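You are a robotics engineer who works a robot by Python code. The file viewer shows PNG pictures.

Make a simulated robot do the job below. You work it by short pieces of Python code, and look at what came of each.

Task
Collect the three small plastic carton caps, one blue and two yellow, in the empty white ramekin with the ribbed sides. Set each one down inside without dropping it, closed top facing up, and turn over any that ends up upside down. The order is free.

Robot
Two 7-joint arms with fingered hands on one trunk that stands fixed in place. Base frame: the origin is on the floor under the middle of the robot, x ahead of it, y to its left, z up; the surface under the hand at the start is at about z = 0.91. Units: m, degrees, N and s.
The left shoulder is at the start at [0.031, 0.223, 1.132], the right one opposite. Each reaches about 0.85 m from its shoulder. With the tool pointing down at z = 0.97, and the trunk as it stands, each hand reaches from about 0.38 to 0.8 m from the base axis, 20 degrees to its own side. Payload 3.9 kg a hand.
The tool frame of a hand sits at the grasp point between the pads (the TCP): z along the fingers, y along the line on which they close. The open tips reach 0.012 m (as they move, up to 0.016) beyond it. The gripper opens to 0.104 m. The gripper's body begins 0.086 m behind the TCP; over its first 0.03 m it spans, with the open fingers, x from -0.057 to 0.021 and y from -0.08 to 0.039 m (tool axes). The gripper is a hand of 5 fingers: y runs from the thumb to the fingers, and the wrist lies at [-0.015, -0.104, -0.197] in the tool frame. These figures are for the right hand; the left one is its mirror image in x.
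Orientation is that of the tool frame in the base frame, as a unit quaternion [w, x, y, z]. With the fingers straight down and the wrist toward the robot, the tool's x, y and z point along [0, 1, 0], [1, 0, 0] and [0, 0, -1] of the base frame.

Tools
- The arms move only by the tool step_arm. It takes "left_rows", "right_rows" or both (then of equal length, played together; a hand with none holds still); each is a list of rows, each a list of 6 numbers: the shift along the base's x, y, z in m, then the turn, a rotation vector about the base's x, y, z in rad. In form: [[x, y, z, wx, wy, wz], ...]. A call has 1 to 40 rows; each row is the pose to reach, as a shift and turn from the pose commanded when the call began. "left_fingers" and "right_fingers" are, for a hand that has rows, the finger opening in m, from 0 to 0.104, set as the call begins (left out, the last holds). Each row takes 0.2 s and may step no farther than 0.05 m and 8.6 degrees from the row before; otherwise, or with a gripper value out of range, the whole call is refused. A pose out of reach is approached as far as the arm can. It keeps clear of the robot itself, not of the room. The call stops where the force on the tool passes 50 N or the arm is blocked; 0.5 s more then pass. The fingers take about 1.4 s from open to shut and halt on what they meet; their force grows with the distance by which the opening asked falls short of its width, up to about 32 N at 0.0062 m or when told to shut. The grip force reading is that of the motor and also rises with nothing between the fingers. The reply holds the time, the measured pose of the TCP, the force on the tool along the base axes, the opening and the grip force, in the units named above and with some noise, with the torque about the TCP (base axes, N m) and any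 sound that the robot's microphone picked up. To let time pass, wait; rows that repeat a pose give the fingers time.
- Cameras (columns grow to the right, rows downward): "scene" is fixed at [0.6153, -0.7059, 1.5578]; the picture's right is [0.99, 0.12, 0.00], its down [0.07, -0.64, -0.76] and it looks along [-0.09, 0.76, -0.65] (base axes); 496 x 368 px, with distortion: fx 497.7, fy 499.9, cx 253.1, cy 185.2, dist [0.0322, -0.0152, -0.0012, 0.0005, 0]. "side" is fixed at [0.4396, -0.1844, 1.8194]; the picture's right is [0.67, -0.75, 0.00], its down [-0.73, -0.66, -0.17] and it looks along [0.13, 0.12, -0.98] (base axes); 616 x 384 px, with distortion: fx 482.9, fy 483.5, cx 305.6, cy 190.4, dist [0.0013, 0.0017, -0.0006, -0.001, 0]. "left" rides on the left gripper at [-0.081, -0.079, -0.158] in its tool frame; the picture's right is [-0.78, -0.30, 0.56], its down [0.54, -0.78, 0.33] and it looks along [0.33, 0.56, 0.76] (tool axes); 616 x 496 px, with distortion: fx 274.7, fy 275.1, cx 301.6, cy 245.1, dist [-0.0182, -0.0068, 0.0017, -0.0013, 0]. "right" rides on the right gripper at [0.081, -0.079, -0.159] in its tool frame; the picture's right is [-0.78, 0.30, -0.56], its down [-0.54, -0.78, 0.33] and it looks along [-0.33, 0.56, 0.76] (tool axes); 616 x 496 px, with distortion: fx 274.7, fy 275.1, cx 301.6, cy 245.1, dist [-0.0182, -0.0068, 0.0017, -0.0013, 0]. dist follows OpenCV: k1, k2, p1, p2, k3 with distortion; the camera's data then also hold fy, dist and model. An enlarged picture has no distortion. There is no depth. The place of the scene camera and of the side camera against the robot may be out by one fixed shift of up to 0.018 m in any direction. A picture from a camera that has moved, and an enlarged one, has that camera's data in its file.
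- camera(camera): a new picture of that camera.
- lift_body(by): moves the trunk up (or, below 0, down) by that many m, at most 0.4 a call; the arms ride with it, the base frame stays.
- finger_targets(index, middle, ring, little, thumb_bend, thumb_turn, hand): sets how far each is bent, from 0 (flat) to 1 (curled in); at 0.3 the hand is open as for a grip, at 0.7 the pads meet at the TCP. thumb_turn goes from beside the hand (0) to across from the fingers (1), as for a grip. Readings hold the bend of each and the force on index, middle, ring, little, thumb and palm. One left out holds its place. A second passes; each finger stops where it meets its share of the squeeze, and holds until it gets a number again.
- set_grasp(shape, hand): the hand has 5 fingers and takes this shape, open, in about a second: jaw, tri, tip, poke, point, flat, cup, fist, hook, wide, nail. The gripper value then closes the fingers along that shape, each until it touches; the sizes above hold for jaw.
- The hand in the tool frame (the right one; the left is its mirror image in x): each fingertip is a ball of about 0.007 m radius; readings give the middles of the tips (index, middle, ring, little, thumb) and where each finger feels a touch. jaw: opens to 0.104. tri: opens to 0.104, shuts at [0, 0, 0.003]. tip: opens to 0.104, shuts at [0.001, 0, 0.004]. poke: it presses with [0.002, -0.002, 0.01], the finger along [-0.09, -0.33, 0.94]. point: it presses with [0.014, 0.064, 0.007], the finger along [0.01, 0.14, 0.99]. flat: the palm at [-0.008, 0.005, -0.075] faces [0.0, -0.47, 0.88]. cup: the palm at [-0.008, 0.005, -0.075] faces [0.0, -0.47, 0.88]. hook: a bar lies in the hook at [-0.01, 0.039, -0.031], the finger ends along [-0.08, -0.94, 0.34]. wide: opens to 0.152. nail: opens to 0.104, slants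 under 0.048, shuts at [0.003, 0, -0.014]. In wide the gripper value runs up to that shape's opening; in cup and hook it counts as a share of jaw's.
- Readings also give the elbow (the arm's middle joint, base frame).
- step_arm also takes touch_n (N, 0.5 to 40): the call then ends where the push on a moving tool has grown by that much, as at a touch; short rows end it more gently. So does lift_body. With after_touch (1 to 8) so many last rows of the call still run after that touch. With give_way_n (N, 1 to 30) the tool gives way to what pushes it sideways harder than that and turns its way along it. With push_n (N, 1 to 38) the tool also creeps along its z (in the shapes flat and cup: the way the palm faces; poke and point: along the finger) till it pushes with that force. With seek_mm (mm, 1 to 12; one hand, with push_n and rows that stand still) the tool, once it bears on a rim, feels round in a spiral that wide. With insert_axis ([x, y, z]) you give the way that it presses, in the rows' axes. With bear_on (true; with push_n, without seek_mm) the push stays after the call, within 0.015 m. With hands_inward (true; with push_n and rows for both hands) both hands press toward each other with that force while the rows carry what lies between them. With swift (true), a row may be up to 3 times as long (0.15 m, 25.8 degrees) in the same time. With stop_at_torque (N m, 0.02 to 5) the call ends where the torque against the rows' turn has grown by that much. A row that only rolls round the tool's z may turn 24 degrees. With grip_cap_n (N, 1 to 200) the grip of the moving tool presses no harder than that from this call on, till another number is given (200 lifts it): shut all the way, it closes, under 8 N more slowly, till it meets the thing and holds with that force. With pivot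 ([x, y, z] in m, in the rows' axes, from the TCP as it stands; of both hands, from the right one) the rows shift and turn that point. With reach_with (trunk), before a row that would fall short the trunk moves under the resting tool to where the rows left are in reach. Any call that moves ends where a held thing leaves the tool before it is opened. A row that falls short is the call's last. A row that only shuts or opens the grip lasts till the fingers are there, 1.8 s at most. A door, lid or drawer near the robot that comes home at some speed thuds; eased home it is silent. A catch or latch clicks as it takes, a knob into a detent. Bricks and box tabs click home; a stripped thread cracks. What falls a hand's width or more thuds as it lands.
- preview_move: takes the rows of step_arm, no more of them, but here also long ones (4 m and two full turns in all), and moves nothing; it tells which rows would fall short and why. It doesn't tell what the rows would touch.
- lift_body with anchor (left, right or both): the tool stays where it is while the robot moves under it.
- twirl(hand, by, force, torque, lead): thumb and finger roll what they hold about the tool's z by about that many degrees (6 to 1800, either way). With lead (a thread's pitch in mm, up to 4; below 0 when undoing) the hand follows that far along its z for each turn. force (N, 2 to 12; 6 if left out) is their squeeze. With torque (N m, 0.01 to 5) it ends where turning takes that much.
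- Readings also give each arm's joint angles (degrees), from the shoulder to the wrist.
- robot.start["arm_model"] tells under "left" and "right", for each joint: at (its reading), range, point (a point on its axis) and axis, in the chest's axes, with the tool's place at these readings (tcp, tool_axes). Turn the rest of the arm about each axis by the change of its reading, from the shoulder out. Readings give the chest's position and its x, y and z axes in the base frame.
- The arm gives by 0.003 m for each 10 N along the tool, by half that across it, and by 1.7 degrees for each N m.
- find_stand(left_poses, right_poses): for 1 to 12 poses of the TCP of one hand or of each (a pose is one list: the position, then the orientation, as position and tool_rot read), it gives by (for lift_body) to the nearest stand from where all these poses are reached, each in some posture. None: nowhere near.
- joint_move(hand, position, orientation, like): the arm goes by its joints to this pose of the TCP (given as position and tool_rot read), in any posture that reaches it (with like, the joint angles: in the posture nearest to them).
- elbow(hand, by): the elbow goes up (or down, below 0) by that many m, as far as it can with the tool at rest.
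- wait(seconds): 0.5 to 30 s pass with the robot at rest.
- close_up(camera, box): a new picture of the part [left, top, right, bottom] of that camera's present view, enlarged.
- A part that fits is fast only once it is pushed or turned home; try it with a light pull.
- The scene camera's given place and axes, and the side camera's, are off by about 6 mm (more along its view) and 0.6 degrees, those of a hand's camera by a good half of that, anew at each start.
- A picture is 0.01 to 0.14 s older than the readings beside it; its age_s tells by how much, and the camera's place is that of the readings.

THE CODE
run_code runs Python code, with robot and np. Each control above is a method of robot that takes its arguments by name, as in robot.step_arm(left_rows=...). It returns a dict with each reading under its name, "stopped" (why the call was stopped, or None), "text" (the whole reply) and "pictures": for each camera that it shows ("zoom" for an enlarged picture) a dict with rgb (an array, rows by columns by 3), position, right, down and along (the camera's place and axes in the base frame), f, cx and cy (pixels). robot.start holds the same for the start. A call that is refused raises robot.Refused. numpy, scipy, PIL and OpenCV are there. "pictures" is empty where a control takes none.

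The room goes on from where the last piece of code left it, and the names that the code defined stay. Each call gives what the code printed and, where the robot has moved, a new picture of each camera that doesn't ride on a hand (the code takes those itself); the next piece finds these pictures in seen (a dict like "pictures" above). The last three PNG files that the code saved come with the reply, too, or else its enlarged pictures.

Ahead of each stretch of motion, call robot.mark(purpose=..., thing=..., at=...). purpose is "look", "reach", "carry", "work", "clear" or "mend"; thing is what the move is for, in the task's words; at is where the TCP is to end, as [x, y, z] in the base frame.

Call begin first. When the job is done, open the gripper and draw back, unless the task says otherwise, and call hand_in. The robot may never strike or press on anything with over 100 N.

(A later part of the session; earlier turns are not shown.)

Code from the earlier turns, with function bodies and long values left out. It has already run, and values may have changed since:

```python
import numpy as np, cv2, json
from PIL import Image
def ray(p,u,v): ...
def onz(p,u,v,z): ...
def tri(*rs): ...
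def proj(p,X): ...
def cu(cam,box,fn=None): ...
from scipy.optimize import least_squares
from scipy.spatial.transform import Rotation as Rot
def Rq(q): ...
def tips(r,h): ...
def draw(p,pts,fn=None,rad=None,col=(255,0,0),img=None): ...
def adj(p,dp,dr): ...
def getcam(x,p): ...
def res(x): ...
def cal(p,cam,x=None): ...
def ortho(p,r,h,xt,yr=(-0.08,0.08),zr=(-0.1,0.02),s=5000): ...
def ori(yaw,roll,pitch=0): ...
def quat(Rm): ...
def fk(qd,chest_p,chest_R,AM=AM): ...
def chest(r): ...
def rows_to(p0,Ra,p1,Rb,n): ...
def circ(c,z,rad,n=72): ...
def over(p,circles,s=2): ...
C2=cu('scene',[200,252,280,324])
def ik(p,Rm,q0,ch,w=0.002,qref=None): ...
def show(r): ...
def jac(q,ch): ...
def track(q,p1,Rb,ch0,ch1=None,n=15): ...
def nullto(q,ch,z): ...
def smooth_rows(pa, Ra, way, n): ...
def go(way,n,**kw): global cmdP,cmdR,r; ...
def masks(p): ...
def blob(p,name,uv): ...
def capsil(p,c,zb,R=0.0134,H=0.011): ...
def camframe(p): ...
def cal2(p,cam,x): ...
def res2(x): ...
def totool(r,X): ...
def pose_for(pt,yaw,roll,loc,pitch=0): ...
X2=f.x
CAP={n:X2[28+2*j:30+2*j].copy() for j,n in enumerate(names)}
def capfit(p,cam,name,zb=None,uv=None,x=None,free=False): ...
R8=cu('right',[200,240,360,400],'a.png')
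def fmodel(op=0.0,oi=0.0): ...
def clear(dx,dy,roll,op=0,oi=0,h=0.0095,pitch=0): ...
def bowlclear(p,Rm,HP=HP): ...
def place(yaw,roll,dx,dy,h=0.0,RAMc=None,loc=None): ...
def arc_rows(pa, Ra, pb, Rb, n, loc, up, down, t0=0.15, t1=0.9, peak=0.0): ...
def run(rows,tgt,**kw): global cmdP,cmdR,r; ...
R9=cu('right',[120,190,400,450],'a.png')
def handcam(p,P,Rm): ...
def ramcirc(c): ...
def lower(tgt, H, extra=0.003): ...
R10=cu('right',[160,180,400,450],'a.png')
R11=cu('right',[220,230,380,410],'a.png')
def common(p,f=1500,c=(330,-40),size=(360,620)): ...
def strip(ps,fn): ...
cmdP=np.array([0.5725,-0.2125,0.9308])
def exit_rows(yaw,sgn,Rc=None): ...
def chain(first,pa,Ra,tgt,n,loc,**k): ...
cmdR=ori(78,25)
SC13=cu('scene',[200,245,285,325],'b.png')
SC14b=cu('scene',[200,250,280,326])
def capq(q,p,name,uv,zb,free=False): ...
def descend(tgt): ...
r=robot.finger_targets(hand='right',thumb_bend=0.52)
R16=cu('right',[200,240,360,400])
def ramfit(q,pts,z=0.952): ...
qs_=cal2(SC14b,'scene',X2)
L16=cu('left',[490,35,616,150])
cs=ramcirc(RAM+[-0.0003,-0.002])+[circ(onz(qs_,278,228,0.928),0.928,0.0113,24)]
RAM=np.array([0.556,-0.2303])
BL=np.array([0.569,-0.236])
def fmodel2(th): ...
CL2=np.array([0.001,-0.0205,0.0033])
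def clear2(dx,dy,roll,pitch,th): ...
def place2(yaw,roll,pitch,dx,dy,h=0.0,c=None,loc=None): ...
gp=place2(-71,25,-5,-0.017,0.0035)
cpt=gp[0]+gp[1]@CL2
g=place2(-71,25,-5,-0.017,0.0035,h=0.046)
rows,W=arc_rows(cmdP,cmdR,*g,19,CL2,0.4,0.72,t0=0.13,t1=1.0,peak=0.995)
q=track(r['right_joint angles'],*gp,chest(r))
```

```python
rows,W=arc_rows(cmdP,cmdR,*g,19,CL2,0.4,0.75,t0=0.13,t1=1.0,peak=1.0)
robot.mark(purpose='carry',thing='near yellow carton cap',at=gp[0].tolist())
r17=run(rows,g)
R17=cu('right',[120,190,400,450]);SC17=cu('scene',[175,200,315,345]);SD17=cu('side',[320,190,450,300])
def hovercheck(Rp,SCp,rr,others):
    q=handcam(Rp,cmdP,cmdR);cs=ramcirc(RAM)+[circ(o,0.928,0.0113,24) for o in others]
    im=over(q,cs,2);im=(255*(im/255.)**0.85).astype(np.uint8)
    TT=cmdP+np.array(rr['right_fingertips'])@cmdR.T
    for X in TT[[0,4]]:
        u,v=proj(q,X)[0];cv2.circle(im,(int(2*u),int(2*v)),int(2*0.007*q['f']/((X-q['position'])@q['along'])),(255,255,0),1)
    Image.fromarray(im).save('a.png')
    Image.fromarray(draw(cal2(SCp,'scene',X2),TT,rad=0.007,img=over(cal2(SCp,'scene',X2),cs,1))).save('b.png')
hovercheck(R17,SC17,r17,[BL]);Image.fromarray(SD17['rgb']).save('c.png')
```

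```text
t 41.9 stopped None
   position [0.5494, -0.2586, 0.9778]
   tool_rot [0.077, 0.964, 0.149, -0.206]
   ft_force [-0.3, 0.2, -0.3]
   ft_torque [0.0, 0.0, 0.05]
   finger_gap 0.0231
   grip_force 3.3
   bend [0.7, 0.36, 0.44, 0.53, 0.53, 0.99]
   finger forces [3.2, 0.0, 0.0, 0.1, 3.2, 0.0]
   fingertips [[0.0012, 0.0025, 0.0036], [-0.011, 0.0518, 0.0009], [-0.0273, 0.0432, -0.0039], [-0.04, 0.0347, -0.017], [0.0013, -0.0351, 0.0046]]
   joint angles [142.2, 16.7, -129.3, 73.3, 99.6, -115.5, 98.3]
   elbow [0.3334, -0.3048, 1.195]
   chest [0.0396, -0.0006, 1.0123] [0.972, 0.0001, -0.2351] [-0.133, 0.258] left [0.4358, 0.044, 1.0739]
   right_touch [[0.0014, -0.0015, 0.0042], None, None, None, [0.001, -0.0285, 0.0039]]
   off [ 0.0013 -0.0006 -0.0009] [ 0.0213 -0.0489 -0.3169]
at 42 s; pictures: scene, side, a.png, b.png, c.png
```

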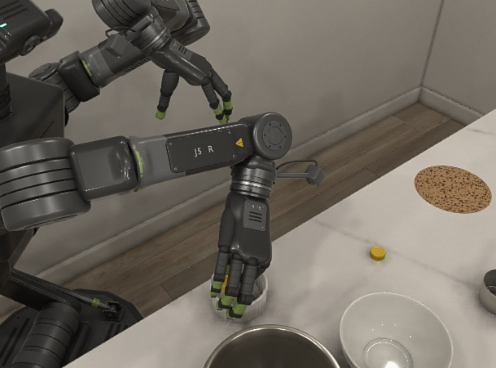

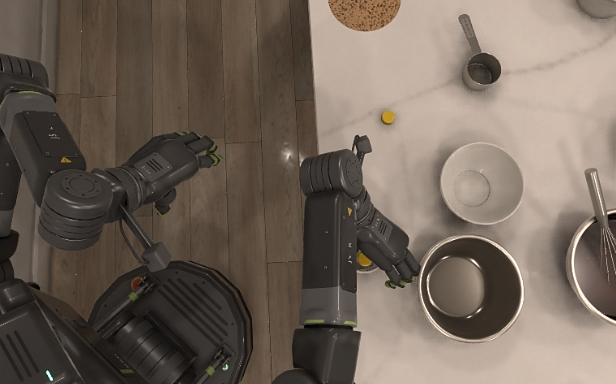

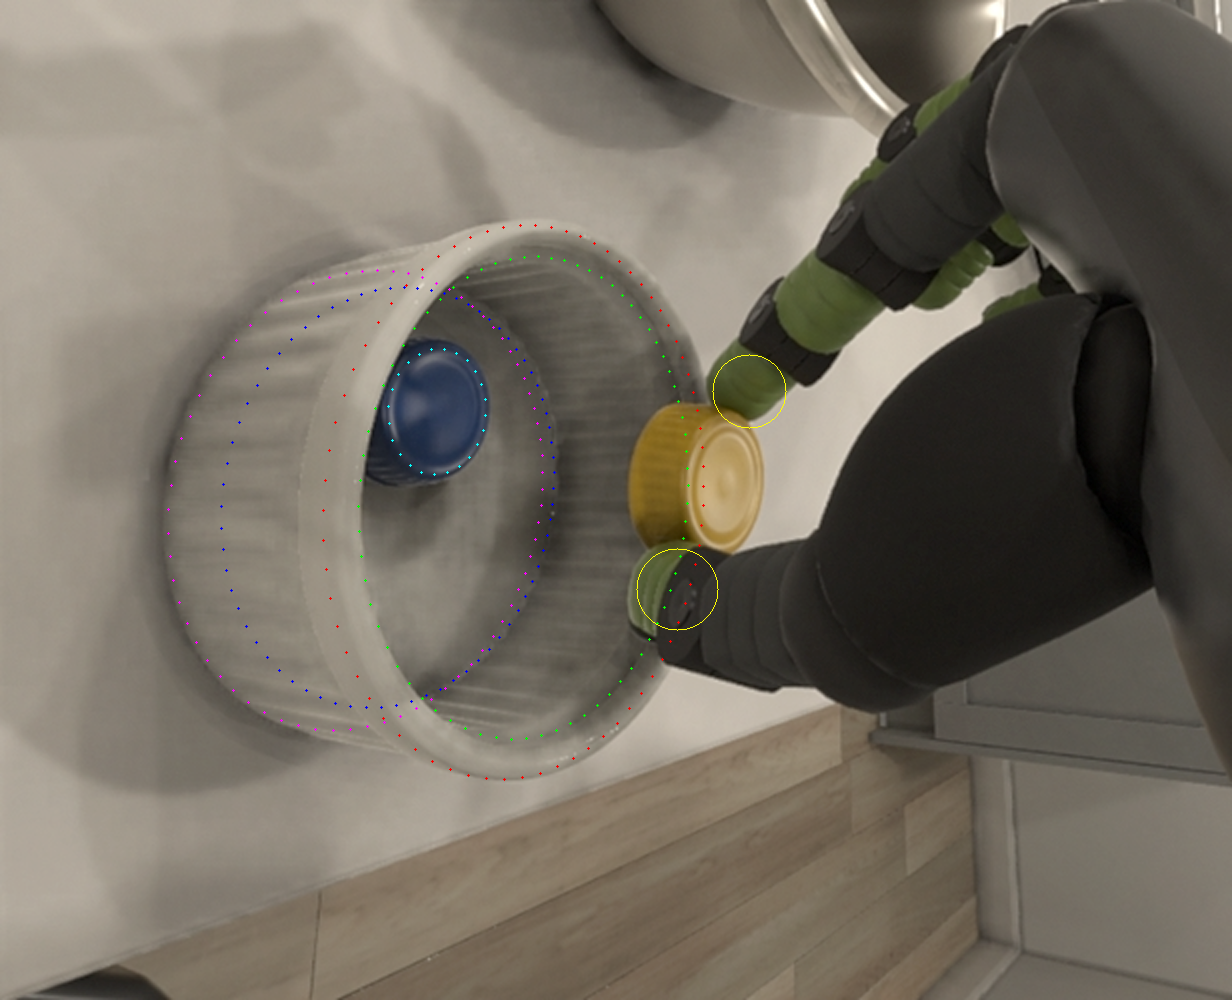

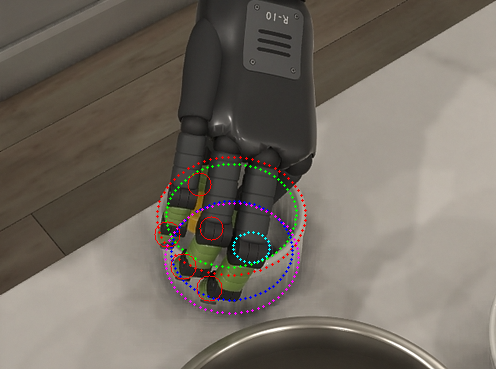

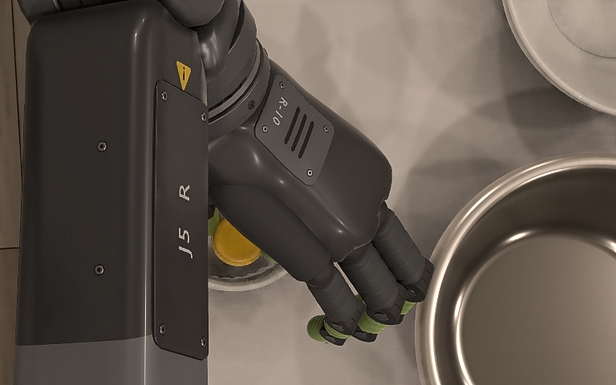

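```python
def fmodel3(iy,th):
    di=iy+0.001
    segs=[((0.002,iy,0.0033),(0.0043,0.0045+di*.7,-0.013),0.0088,0.008),((0.0043,0.0045+di*.7,-0.013),(0.0062,0.0118+di*.5,-0.035),0.008,0.0087),((0.0062,0.0118+di*.5,-0.035),(0.0095,0.026,-0.075),0.0087,0.009),
     ((-0.001,th,0.004),(-0.001,-0.0455+(th+0.0435)*0.7,-0.015),0.0095,0.009),((-0.001,-0.0455+(th+0.0435)*0.7,-0.015),(0.001,-0.044,-0.05),0.009,0.0095)]
    P=[];Rr=[]
    for a_,b_,ra,rb in segs:
        for s in np.linspace(0,1,12): P.append(np.array(a_)*(1-s)+np.array(b_)*s);Rr.append(ra+(rb-ra)*s)
    return np.array(P),np.array(Rr)
def clear3(dx,dy,roll,pitch,iy,th,h=0):
    P,Rr=fmodel3(iy,th);W=(P-CL2)@ori(0,roll,pitch).T+[dy,dx,0]
    W[:,2]+=0.0095-min(W[0,2],W[36,2])+h
    rad=np.hypot(W[:,0],W[:,1]);z=W[:,2]
    d=np.minimum(np.hypot(rad-0.0422,z-0.035)-0.0028,np.hypot(np.maximum(0.0378-rad,0),np.maximum(z-0.029,0)))-Rr
    return (1000*np.array([d[:6].min(),d[6:36].min(),d[36:42].min(),d[42:].min()])).round(1)
for dx in (-0.017,-0.018):
  for dy in (0.0,0.001,0.002,0.003):
    print(dx,dy,'closed',clear3(dx,dy,25,-5,0.0022,-0.0355),'open',clear3(dx,dy,25,-5,-0.001,-0.0437))
q=handcam(R17,cmdP,cmdR);c=capq(q,R17,'y2',[348,240],cmdP[2]-0.015,True);print(c,cmdR.T@(c+[0,0,0.0095]-cmdP))
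```

```text
-0.017 0.0 closed [1.2 2.3 4.  5.2] open [ 3.7  4.3 -1.7 -0.4]
-0.017 0.001 closed [0.4 1.4 4.6 6. ] open [ 3.   3.3 -0.9  0.4]
-0.017 0.002 closed [-0.4  0.4  5.2  6.7] open [ 2.2  2.4 -0.2  1.3]
-0.017 0.003 closed [-1.3 -0.6  5.8  7.4] open [1.4 1.4 0.5 2.1]
-0.018 0.0 closed [0.6 2.1 3.2 4.5] open [ 3.1  4.2 -2.3 -1. ]
-0.018 0.001 closed [-0.2  1.2  3.8  5.3] open [ 2.3  3.3 -1.6 -0.1]
-0.018 0.002 closed [-1.   0.2  4.4  6. ] open [ 1.6  2.3 -0.9  0.7]
-0.018 0.003 closed [-1.8 -0.8  4.9  6.7] open [ 0.8  1.4 -0.2  1.5]
[ 0.5379 -0.2507  0.957 ] [-0.0018 -0.0112  0.0133]
at 42 s; pictures: none, as the robot has not moved
```

```python
gp=place2(-71,25,-5,-0.0172,0.0017)
rows,tg=lower(gp,0.046,0.0025)
print(robot.preview_move(right_rows=rows)['text'])
r18=run(rows,tg,touch_n=1.5);print(gp[0]);print(tips(r18,'right'))
R18=cu('right',[200,220,380,420],'a.png');SD18=cu('side',[340,220,440,300],'b.png')
```

```text
every row is in reach
right fingertips at the last pose, as now bent (base frame): [[0.55, -0.26, 0.927], [0.555, -0.309, 0.939], [0.54, -0.304, 0.95], [0.531, -0.296, 0.965], [0.537, -0.225, 0.924]]
t 44.8 stopped stopped in row 12 (right hand): the force on the tool changed by as much as was asked; the commanded pose now lies on the row's line, as far along as the tool got
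   position [0.5492, -0.2565, 0.9363]
   tool_rot [0.077, 0.964, 0.15, -0.206]
   ft_force [-0.9, 0.5, 0.1]
   ft_torque [-0.01, -0.02, 0.02]
   finger_gap 0.023
   grip_force 4.1
   bend [0.7, 0.36, 0.44, 0.53, 0.53, 0.99]
   finger forces [3.7, 0.0, 0.1, 0.0, 3.3, 0.0]
   fingertips [[0.0012, 0.0025, 0.0036], [-0.011, 0.0518, 0.0009], [-0.0273, 0.0432, -0.0039], [-0.04, 0.0347, -0.017], [0.0013, -0.0351, 0.0046]]
   joint angles [138.5, 17.6, -129.1, 76.6, 98.7, -113.0, 103.3]
   elbow [0.3444, -0.3059, 1.1759]
   chest [0.0395, -0.0005, 1.0123] [0.972, 0.0, -0.235] [-0.134, 0.257] left [0.4355, 0.0441, 1.0743]
   right_touch [[0.0029, -0.0017, 0.0041], None, None, None, [0.0002, -0.0294, 0.0047]]
   off [ 0.0019 -0.0001  0.0061] [ 0.0449 -0.04   -0.2065]
[ 0.5473 -0.2564  0.9327]
[[ 0.5497 -0.2593  0.9328]
 [ 0.5559 -0.3084  0.9446]
 [ 0.5408 -0.3035  0.955 ]
 [ 0.5319 -0.296   0.9715]
 [ 0.5373 -0.224   0.9286]]
at 45 s; pictures: scene, side, a.png, b.png
```

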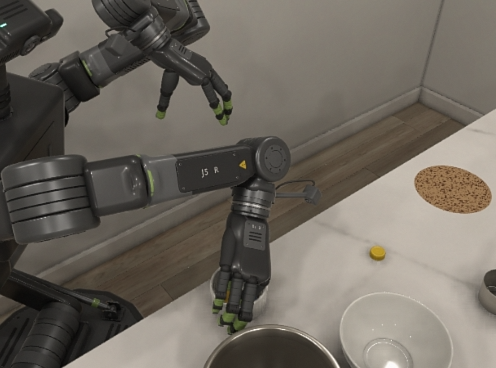

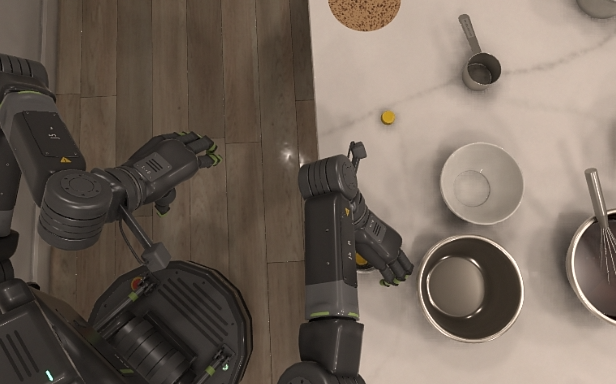

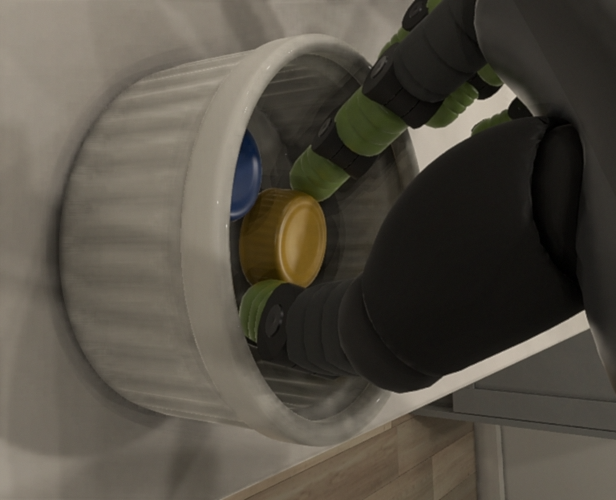

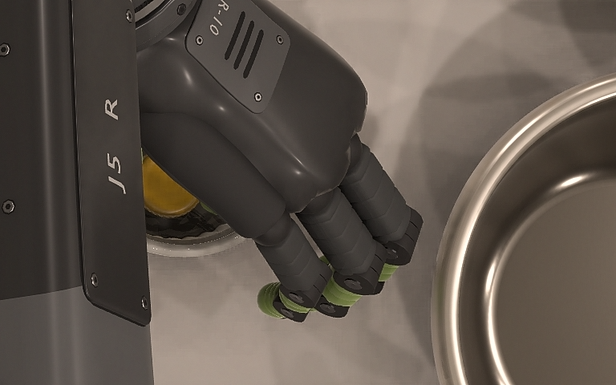

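```python
q=handcam(R18,cmdP,ori(-71,25,-5))
im=over(q,ramcirc(RAM)+[circ(BL,0.928,0.0113,24)],2);im=(255*(im/255.)**0.8).astype(np.uint8)
Image.fromarray(im).save('a.png')
L18=cu('left',[490,35,616,150],'b.png')
strip((R9,R10,R17,R18),'c.png')
```

```text
at 45 s; pictures: a.png, b.png, c.png
```

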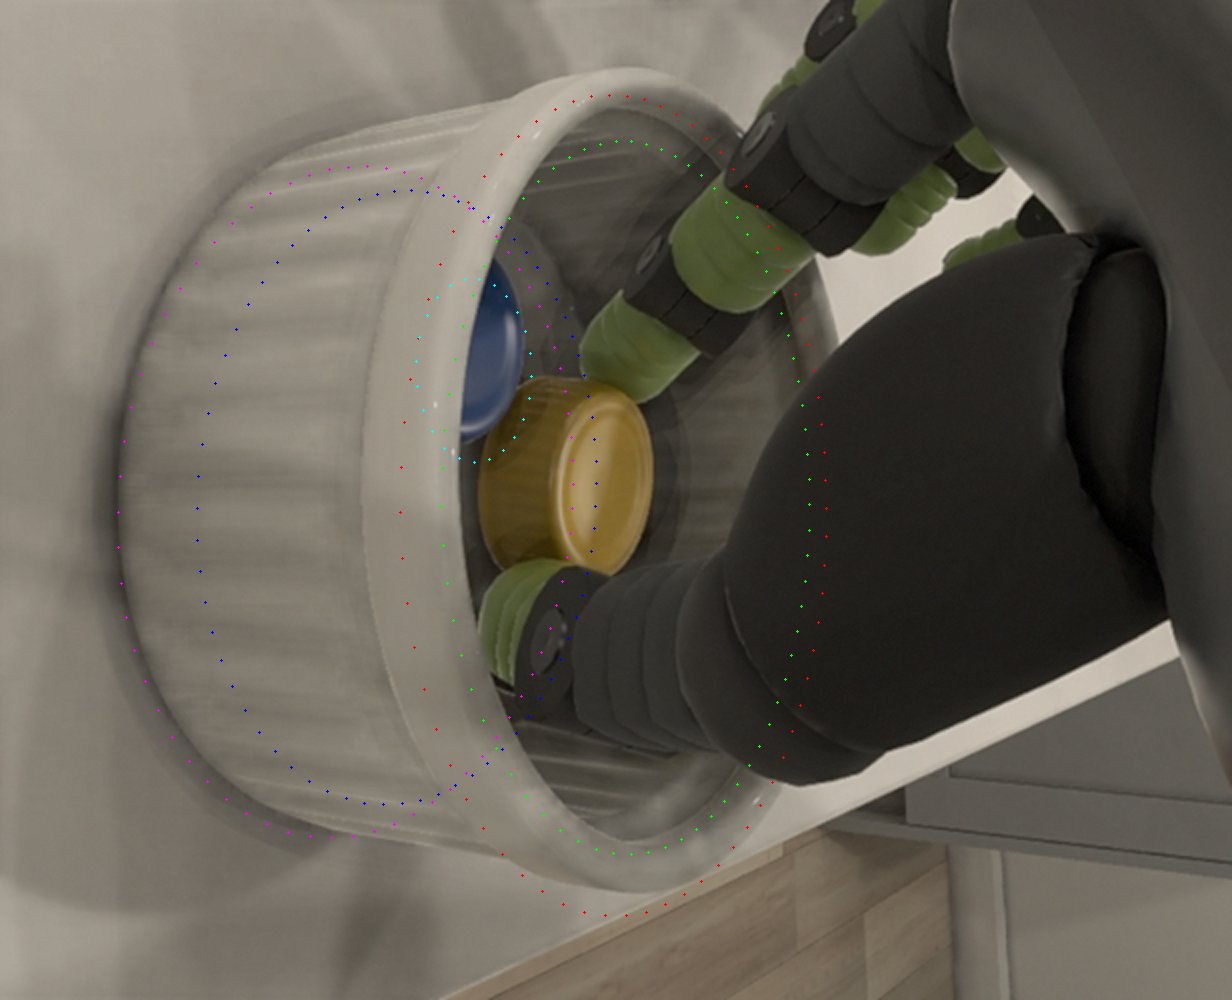

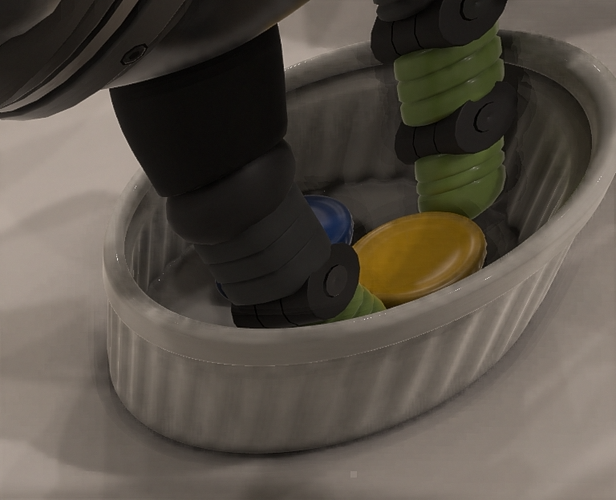

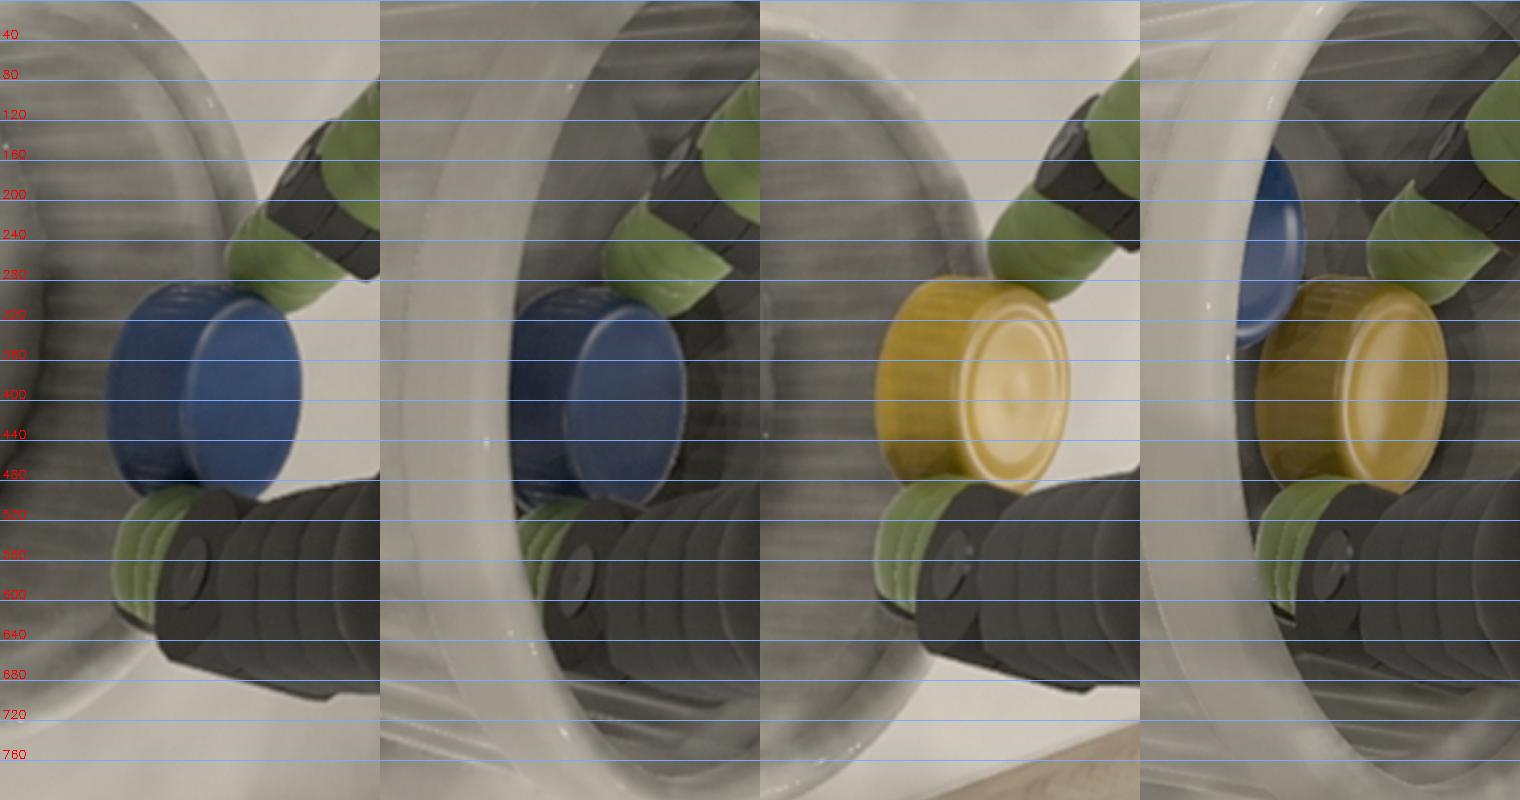

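```python
def raycirc(o,d,c,Rr):
    P=circ(c,c[2],Rr,720)-o;return np.linalg.norm(np.cross(P,d),axis=1).min()
def raycirc_signed(o,d,c,Rr):
    X=o+d*(c[2]-o[2])/d[2];return np.sign(np.linalg.norm(X[:2]-c[:2])-Rr)*raycirc(o,d,c,Rr)
def fitram(q,outer,inner,base,s=2):
    f_=lambda pts:[ray(q,(u+.5)/s-.5,(v+.5)/s-.5) for u,v in pts]
    O,I,Bs=f_(outer),f_(inner),f_(base)
    def e(c): return [raycirc_signed(o,d,c,0.0422)-0.0028 for o,d in O]+[raycirc_signed(o,d,c,0.0422)+0.0028 for o,d in I]+[raycirc_signed(o,d,c-[0,0,0.0423],0.0425) for o,d in Bs]
    f=least_squares(e,[*RAM,0.952],x_scale=0.001,diff_step=1e-3);return f.x,(1000*f.fun).round(1)
def rel(c,P,Rm,yaw,loc=CL2):
    d=P+Rm@loc-c;Ry=ori(yaw,0);return np.array([d@Ry[:,0],d@Ry[:,1],d[2]])*1000
P11=np.array([0.572,-0.2137,0.9306]);R11m=ori(78,25)
c,e=fitram(handcam(R11,P11,R11m),[(640,22),(595,947),(720,48),(740,855),(856,300)],[(415,500),(448,290),(455,735),(560,97),(575,888)],[(51,480),(135,210),(110,705)]);print('blue at floor',c,e,rel(c,P11,R11m,78),(P11+R11m@[0,-0.0365,0.004])[2]-c[2])
R17m=ori(-71,25,-5);P17=g[0]
c,e=fitram(handcam(R17,P17,R17m),[(528,219),(500,781),(690,350),(640,705),(620,250)],[(361,500),(390,370),(385,645),(480,738)],[(166,520),(205,370),(205,672)]);print('hover',c,e,rel(c,P17,R17m,-71))
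c,e=fitram(handcam(R18,cmdP,R17m),[(628,67),(635,891),(730,110),(836,340),(750,825)],[(459,480),(490,270),(500,700),(560,130),(620,838)],[(118,500),(170,280),(170,730)]);print('now',c,e,rel(c,cmdP,R17m,-71),(cmdP+R17m@[0,-0.0351,0.0046])[2]-c[2])
```

```text
blue at floor [ 0.5523 -0.2292  0.9547] [-0.2  0.1  0.1 -0.5  0.6  0.5  0.3  0.1  0.5  1.1 -0.2 -0.3 -0.9] [-16.5807  -1.2693 -27.4673] -0.027679050293426655
hover [ 0.5575 -0.2291  0.9542] [ 0.  -0.1  0.1 -0.2  0.2  0.1  0.1  0.4  0.3 -0.7 -0.1  0.2] [-18.8027   4.1152  19.3209]
now [ 0.5597 -0.2304  0.9549] [-0.4 -0.4  0.5  0.4 -0.5  0.1 -0.3  0.3  0.8  0.6 -0.4 -0.5  0.6] [-18.8824   1.0965 -23.7493] -0.025774458449850712
at 45 s; pictures: none, as the robot has not moved
```

```python
cmdR=R17m;Ry=ori(-71,0)
rows=[[*map(float,(Ry[:,0]*0.0015+Ry[:,1]*0.0008)*min(1,(k+1)/2)+[0,0,-0.001*(k+1)]),0.,0.,0.] for k in range(5)]
r19=run(rows,(cmdP+rows[-1][:3],cmdR),touch_n=2.0);print(tips(r19,'right'))
R19=cu('right',[200,220,380,420]);Image.fromarray(over(R19,[],2)).save('a.png');L19=cu('left',[490,35,616,150],'b.png')
```

```text
t 46.2 stopped stopped in row 5 (right hand): the force on the tool changed by as much as was asked; the commanded pose now lies on the row's line, as far along as the tool got
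   position [0.5508, -0.2582, 0.9343]
   tool_rot [0.077, 0.964, 0.15, -0.207]
   ft_force [0.3, 1.4, 1.6]
   ft_torque [0.02, 0.03, 0.01]
   finger_gap 0.023
   grip_force 4.6
   bend [0.7, 0.36, 0.44, 0.53, 0.45, 1.0]
   finger forces [4.4, 0.0, 0.1, 0.0, 4.0, 0.0]
   fingertips [[0.0012, 0.0025, 0.0036], [-0.011, 0.0518, 0.0009], [-0.0273, 0.0432, -0.0039], [-0.04, 0.0347, -0.017], [0.0013, -0.0351, 0.0046]]
   joint angles [138.1, 17.5, -129.0, 76.3, 98.4, -112.9, 103.2]
   elbow [0.3431, -0.3067, 1.1734]
   chest [0.0394, -0.0004, 1.0123] [0.972, 0.0, -0.2348] [-0.134, 0.257] left [0.4355, 0.0442, 1.0741]
   right_touch [[0.0025, -0.0026, 0.004], None, None, None, [0.001, -0.0316, 0.0057]]
   off [-0.0001 -0.0014  0.003 ] [ 0.0275  0.0704 -0.2153]
[[ 0.5513 -0.261   0.9308]
 [ 0.5575 -0.3101  0.9426]
 [ 0.5424 -0.3051  0.9531]
 [ 0.5335 -0.2976  0.9695]
 [ 0.5389 -0.2257  0.9266]]
at 46 s; pictures: scene, side, a.png, b.png
```

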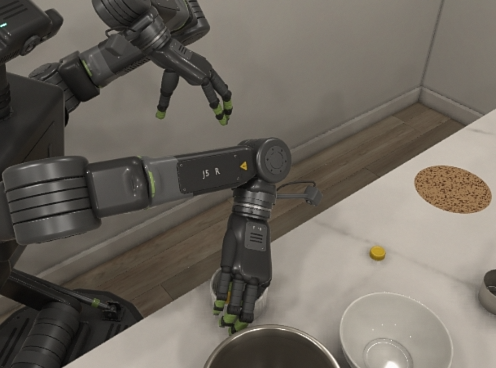

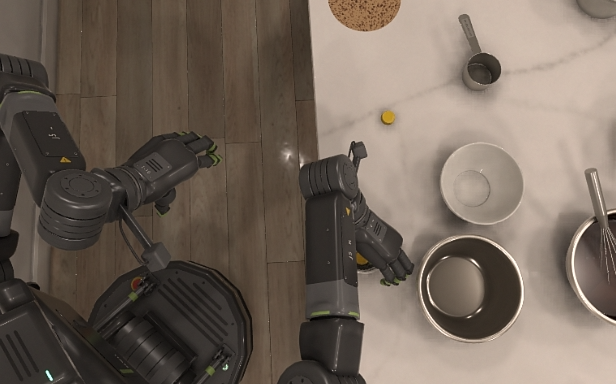

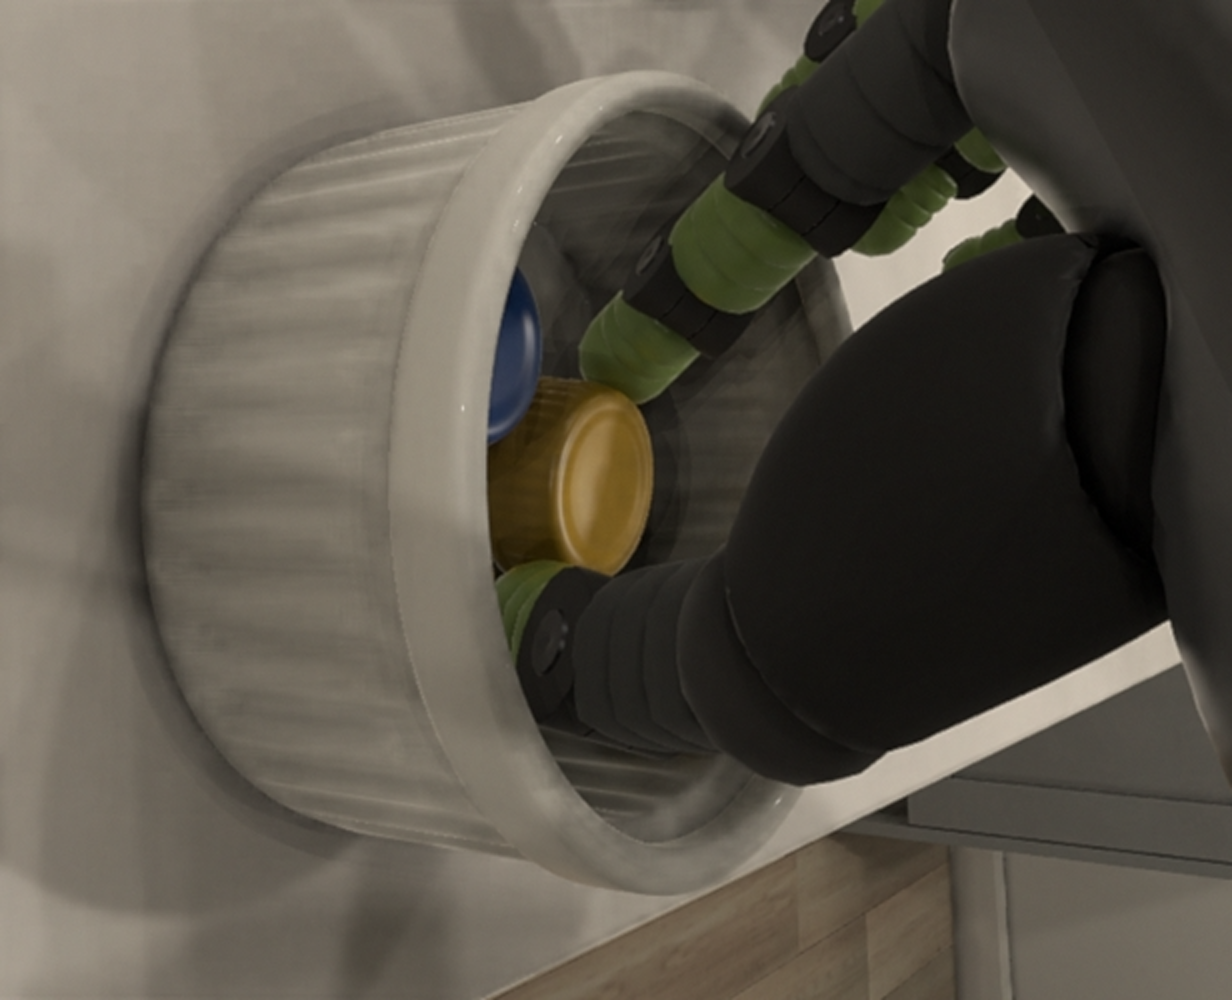

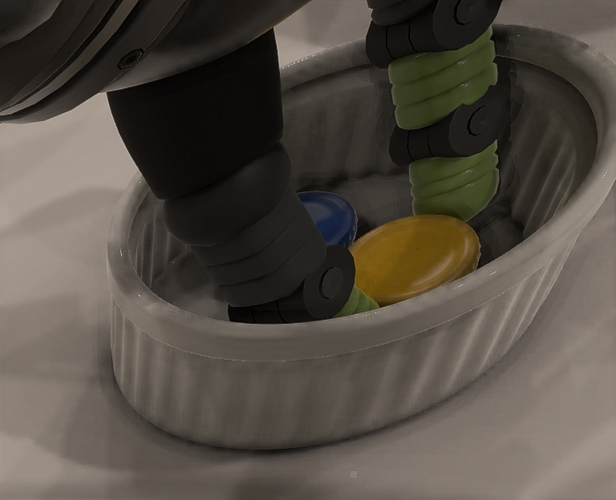

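```python
robot.mark(purpose='clear',thing='near yellow carton cap',at=(cmdP+Ry[:,0]*0.01+[0,0,0.046]).tolist())
r=robot.finger_targets(hand='right',thumb_bend=0.405);show(r);r20=r
R20=cu('right',[200,220,380,420],'a.png');L20=cu('left',[490,35,616,150],'b.png')
```

```text
t 47.2 stopped None
   position [0.5508, -0.2587, 0.934]
   tool_rot [0.077, 0.964, 0.15, -0.207]
   ft_force [-0.1, 0.1, 0.7]
   ft_torque [0.01, 0.02, -0.03]
   finger_gap 0.0322
   grip_force 0.2
   bend [0.7, 0.36, 0.44, 0.53, 0.41, 1.0]
   finger forces [0.0, 0.0, 0.0, 0.0, 0.3, 0.1]
   fingertips [[0.0021, 0.002, 0.004], [-0.011, 0.0518, 0.0009], [-0.0273, 0.0432, -0.0039], [-0.04, 0.0347, -0.017], [-0.0005, -0.0459, 0.0031]]
   joint angles [138.1, 17.6, -129.0, 76.4, 98.4, -112.9, 103.2]
   elbow [0.3431, -0.3067, 1.1734]
   chest [0.0395, -0.0007, 1.0123] [0.972, 0.0, -0.235] [-0.134, 0.257] left [0.4354, 0.0439, 1.0744]
   right_touch [None, None, None, None, [-0.0068, -0.0521, 0.0028]]
at 47 s; pictures: scene, side, a.png, b.png
```

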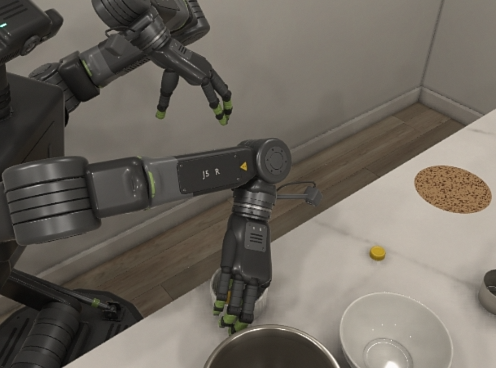

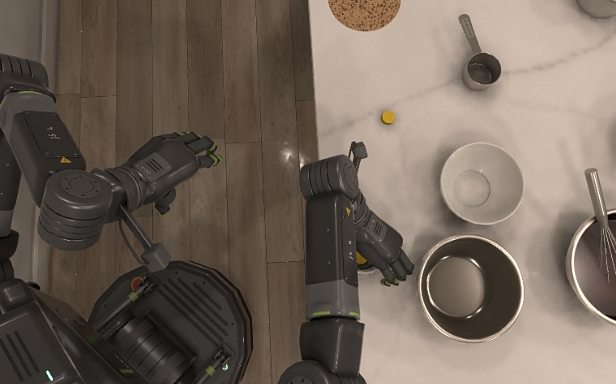

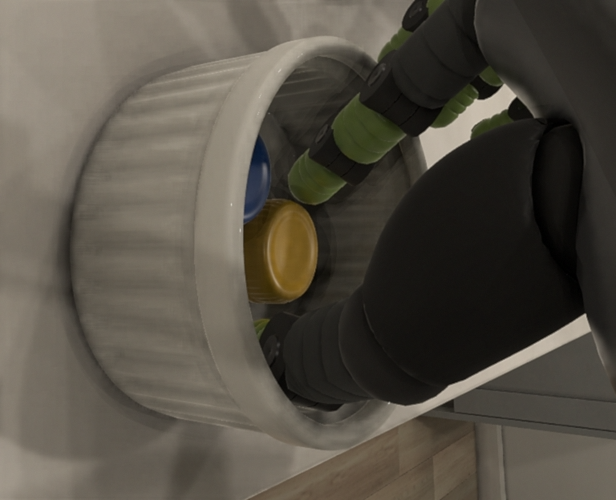

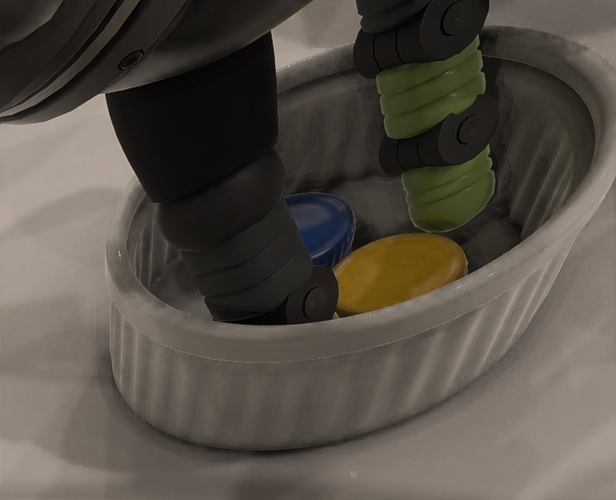

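```python
cmdP=np.array([0.5508,-0.2584,0.9341]);cmdR=ori(-71,25,-5)
ex=[[*map(float,Ry[:,0]*dx+Ry[:,1]*dy+[0,0,dz]),0.,0.,0.] for dx,dy,dz in [(0.001,0.001,0.003),(0.003,0.002,0.009),(0.005,0.002,0.019),(0.007,0.001,0.032),(0.008,0.0,0.046)]]
print(robot.preview_move(right_rows=ex)['text'])
r21=run(ex,(cmdP+ex[-1][:3],cmdR))
R21=cu('right',[120,190,400,450],'a.png');L21=cu('left',[490,35,616,150],'b.png')
```

```text
every row is in reach
right fingertips at the last pose, as now bent (base frame): [[0.559, -0.257, 0.977], [0.565, -0.307, 0.989], [0.55, -0.301, 1.0], [0.54, -0.294, 1.015], [0.541, -0.213, 0.975]]
t 48.7 stopped None
   position [0.5571, -0.254, 0.9805]
   tool_rot [0.077, 0.964, 0.15, -0.207]
   ft_force [0.0, -0.4, 0.3]
   ft_torque [0.0, 0.0, 0.02]
   finger_gap 0.0341
   grip_force 0.0
   bend [0.7, 0.36, 0.44, 0.53, 0.41, 1.0]
   finger forces [0.0, 0.1, 0.0, 0.0, 0.1, 0.0]
   fingertips [[0.0021, 0.002, 0.004], [-0.011, 0.0518, 0.0009], [-0.0273, 0.0432, -0.0039], [-0.04, 0.0347, -0.017], [-0.0005, -0.0471, 0.003]]
   joint angles [140.4, 15.1, -129.0, 69.8, 98.9, -115.6, 96.8]
   elbow [0.3393, -0.2925, 1.1917]
   chest [0.0389, -0.0, 1.0161] [0.9733, 0.0, -0.2295] [-0.134, 0.257] left [0.4331, 0.0442, 1.0745]
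   off [-0.0013  0.0018  0.0004] [ 0.0275  0.0704 -0.2153]
at 49 s; pictures: scene, side, a.png, b.png
```

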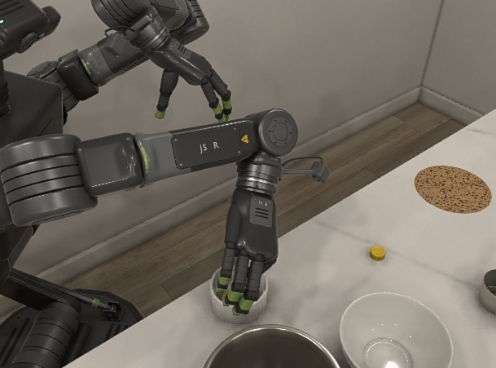

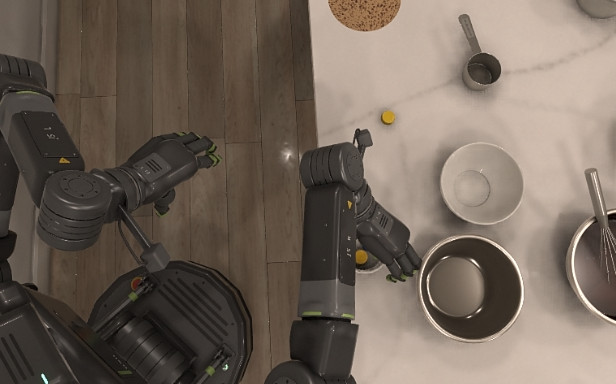

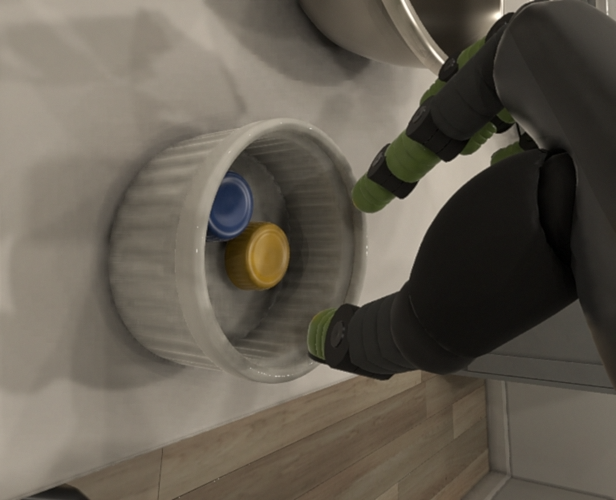

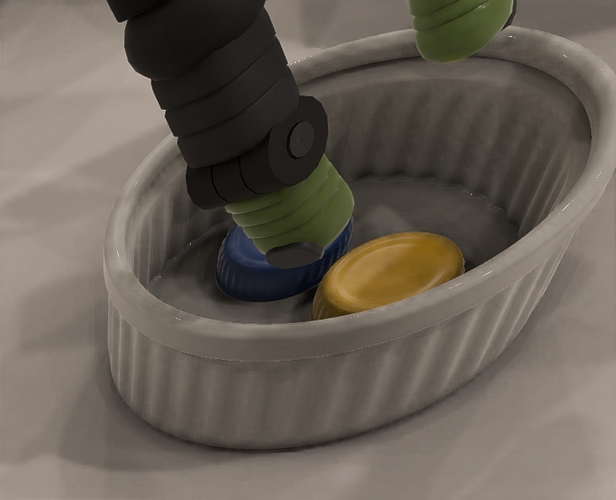

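```python
q=handcam(R21,cmdP,cmdR)
c,e=fitram(q,[(278,118),(270,383),(367,245),(345,160),(325,358)],[(205,255),(218,195),(220,325),(265,363)],[(110,255),(128,185),(128,330)],s=1);print(c,e)
zt=c[2]-0.0372+0.011
bl=onz(q,228,206,zt);ye=onz(q,267,255,zt);print(bl,ye,bl[:2]-c[:2],ye[:2]-c[:2],np.linalg.norm(bl-ye))
im=over(q,[circ(c,c[2],0.0422),circ(c,c[2]-0.0372,0.0378),circ(bl,zt,0.0113,24),circ(ye,zt,0.0113,24),circ(ye,zt-0.011,0.0133,24)],2);Image.fromarray(im).save('a.png')
RAM=c[:2].copy();rb,ry=bl[:2]-RAM,ye[:2]-RAM
for rad in (0.015,0.016,0.017,0.018):
    best=max((min(np.linalg.norm(rad*np.array([np.cos(t),np.sin(t)])-o) for o in (rb,ry)),np.degrees(t)) for t in np.radians(np.arange(40,160,1.)))
    print(rad,np.round(best,4))
```

```text
[ 0.5601 -0.2341  0.9535] [-0.2 -0.2  0.5 -0.3  0.   0.3 -0.4  0.3 -0.1 -0.5  0.6  0.1]
[ 0.5751 -0.2382  0.9273] [ 0.5467 -0.2411  0.9273] [ 0.015  -0.0041] [-0.0135 -0.0071] 0.02859038219414835
0.015 [ 0.0251 95.    ]
0.016 [ 0.0259 95.    ]
0.017 [ 0.0267 95.    ]
0.018 [ 0.0276 95.    ]
at 49 s; pictures: a.png
```

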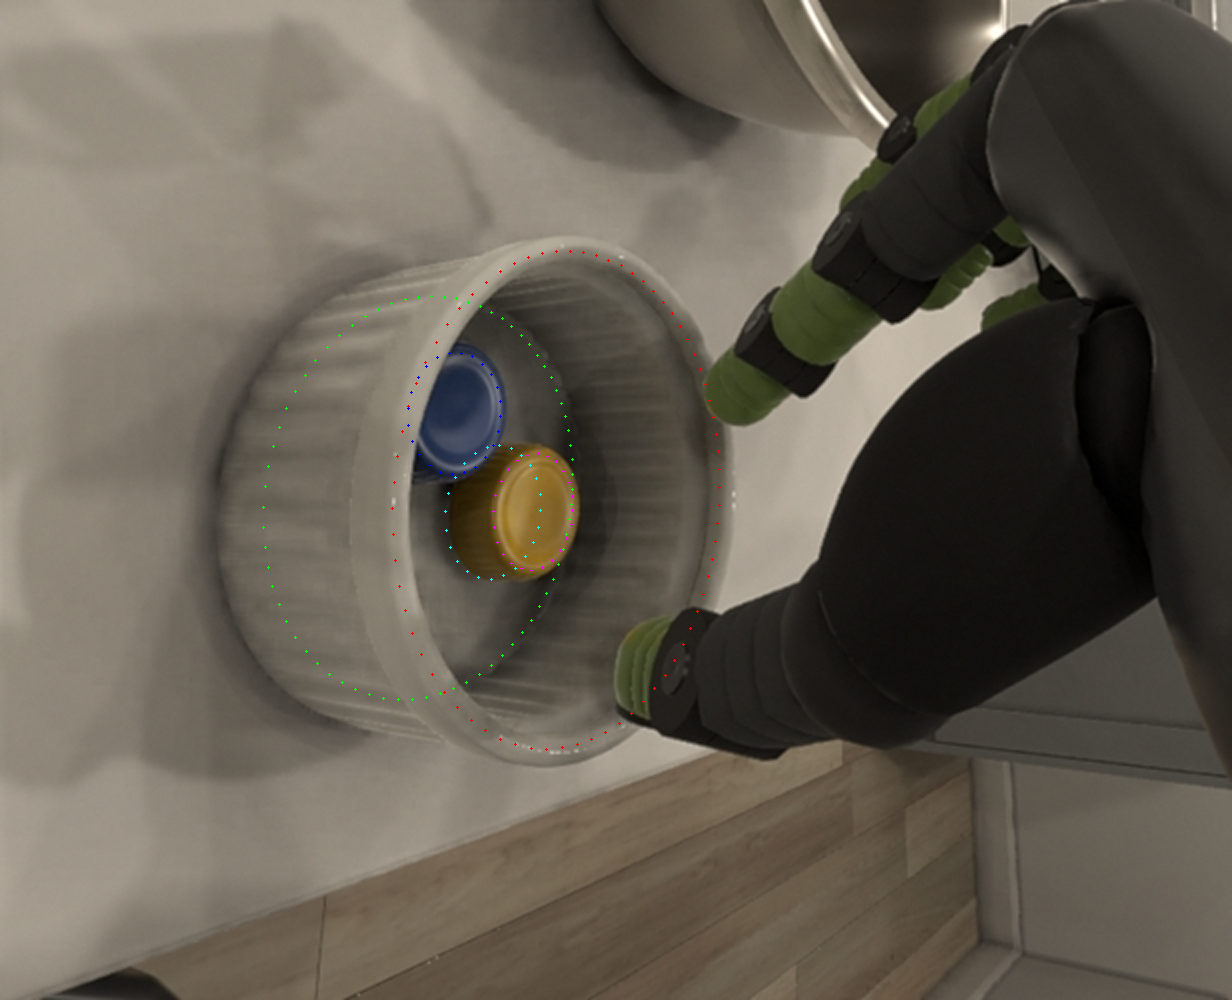

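```python
sd0=cal2(robot.start['pictures']['side'],'side',X2)
print('cup',onz(sd0,483,69,0.96),onz(sd0,501,69,0.96),'handle',onz(sd0,464,15,0.96))
LOC=np.array([0.001,-0.0225,0.0037])
for yaw in (-15,-25,-35,-45):
  for roll in (-18,):
    g=pose_for([*CAP['y1'],0.919],yaw,roll,LOC)
    s=robot.preview_move(right_rows=rows_to(cmdP,cmdR,g[0]+[0,0,0.03],g[1],12)+[rows_to(cmdP,cmdR,*g,1)[0]])
    qq=track(r['right_joint angles'],*g,chest(r))
    print(yaw,roll,s['text'].split('\n')[0],qq.round(0),fk(qq,*chest(r))[2][3],bowlclear(*g))
for roll in (-15,-18,-22):
  for dx,dy in ((0.020,-0.002),(0.020,-0.001),(0.019,-0.002)):
    print(roll,dx,dy,'closed',clear3(dx,dy,roll,0,0.0025,-0.0355),'open at .015',clear3(0.015,0,roll,0,0.001,-0.0437))
```

```text
cup [ 0.9624 -0.1823  0.96  ] [ 0.9851 -0.2079  0.96  ] handle [ 1.0258 -0.0864  0.96  ]
-15 -18 every row is in reach [ 116.    7. -105.   28.   98.  -55.   44.] [ 0.398  -0.2438  1.0744] [('white', np.float64(0.048), 0), ('steel', np.float64(0.148), 4)]
-25 -18 every row is in reach [ 118.    7. -110.   33.   93.  -57.   61.] [ 0.3957 -0.2448  1.0843] [('white', np.float64(0.038), 10), ('steel', np.float64(0.16), 4)]
-35 -18 every row is in reach [ 119.    6. -114.   35.   90.  -60.   74.] [ 0.3946 -0.2355  1.0909] [('white', np.float64(0.032), 10), ('steel', np.float64(0.167), 1)]
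-45 -18 every row is in reach [ 120.    3. -118.   33.   89.  -65.   84.] [ 0.3945 -0.2184  1.0927] [('white', np.float64(0.031), 10), ('steel', np.float64(0.161), 10)]
-15 0.02 -0.002 closed [-1.2 -2.3  3.4  3.6] open at .015 [ 1.3 -0.7  1.6  2.1]
-15 0.02 -0.001 closed [-1.9 -3.1  4.   4.4] open at .015 [ 1.3 -0.7  1.6  2.1]
-15 0.019 -0.002 closed [-0.5 -1.7  4.1  4.1] open at .015 [ 1.3 -0.7  1.6  2.1]
-18 0.02 -0.002 closed [-0.9 -1.7  3.3  4. ] open at .015 [ 1.5 -0.2  1.6  2.3]
-18 0.02 -0.001 closed [-1.7 -2.6  4.   4.8] open at .015 [ 1.5 -0.2  1.6  2.3]
-18 0.019 -0.002 closed [-0.3 -1.2  4.   4.5] open at .015 [ 1.5 -0.2  1.6  2.3]
-22 0.02 -0.002 closed [-0.6 -1.   3.2  4.3] open at .015 [1.8 0.3 1.5 2.5]
-22 0.02 -0.001 closed [-1.4 -1.9  3.9  5.1] open at .015 [1.8 0.3 1.5 2.5]
-22 0.019 -0.002 closed [ 0.1 -0.5  4.   4.9] open at .015 [1.8 0.3 1.5 2.5]
at 49 s; pictures: scene, side
```

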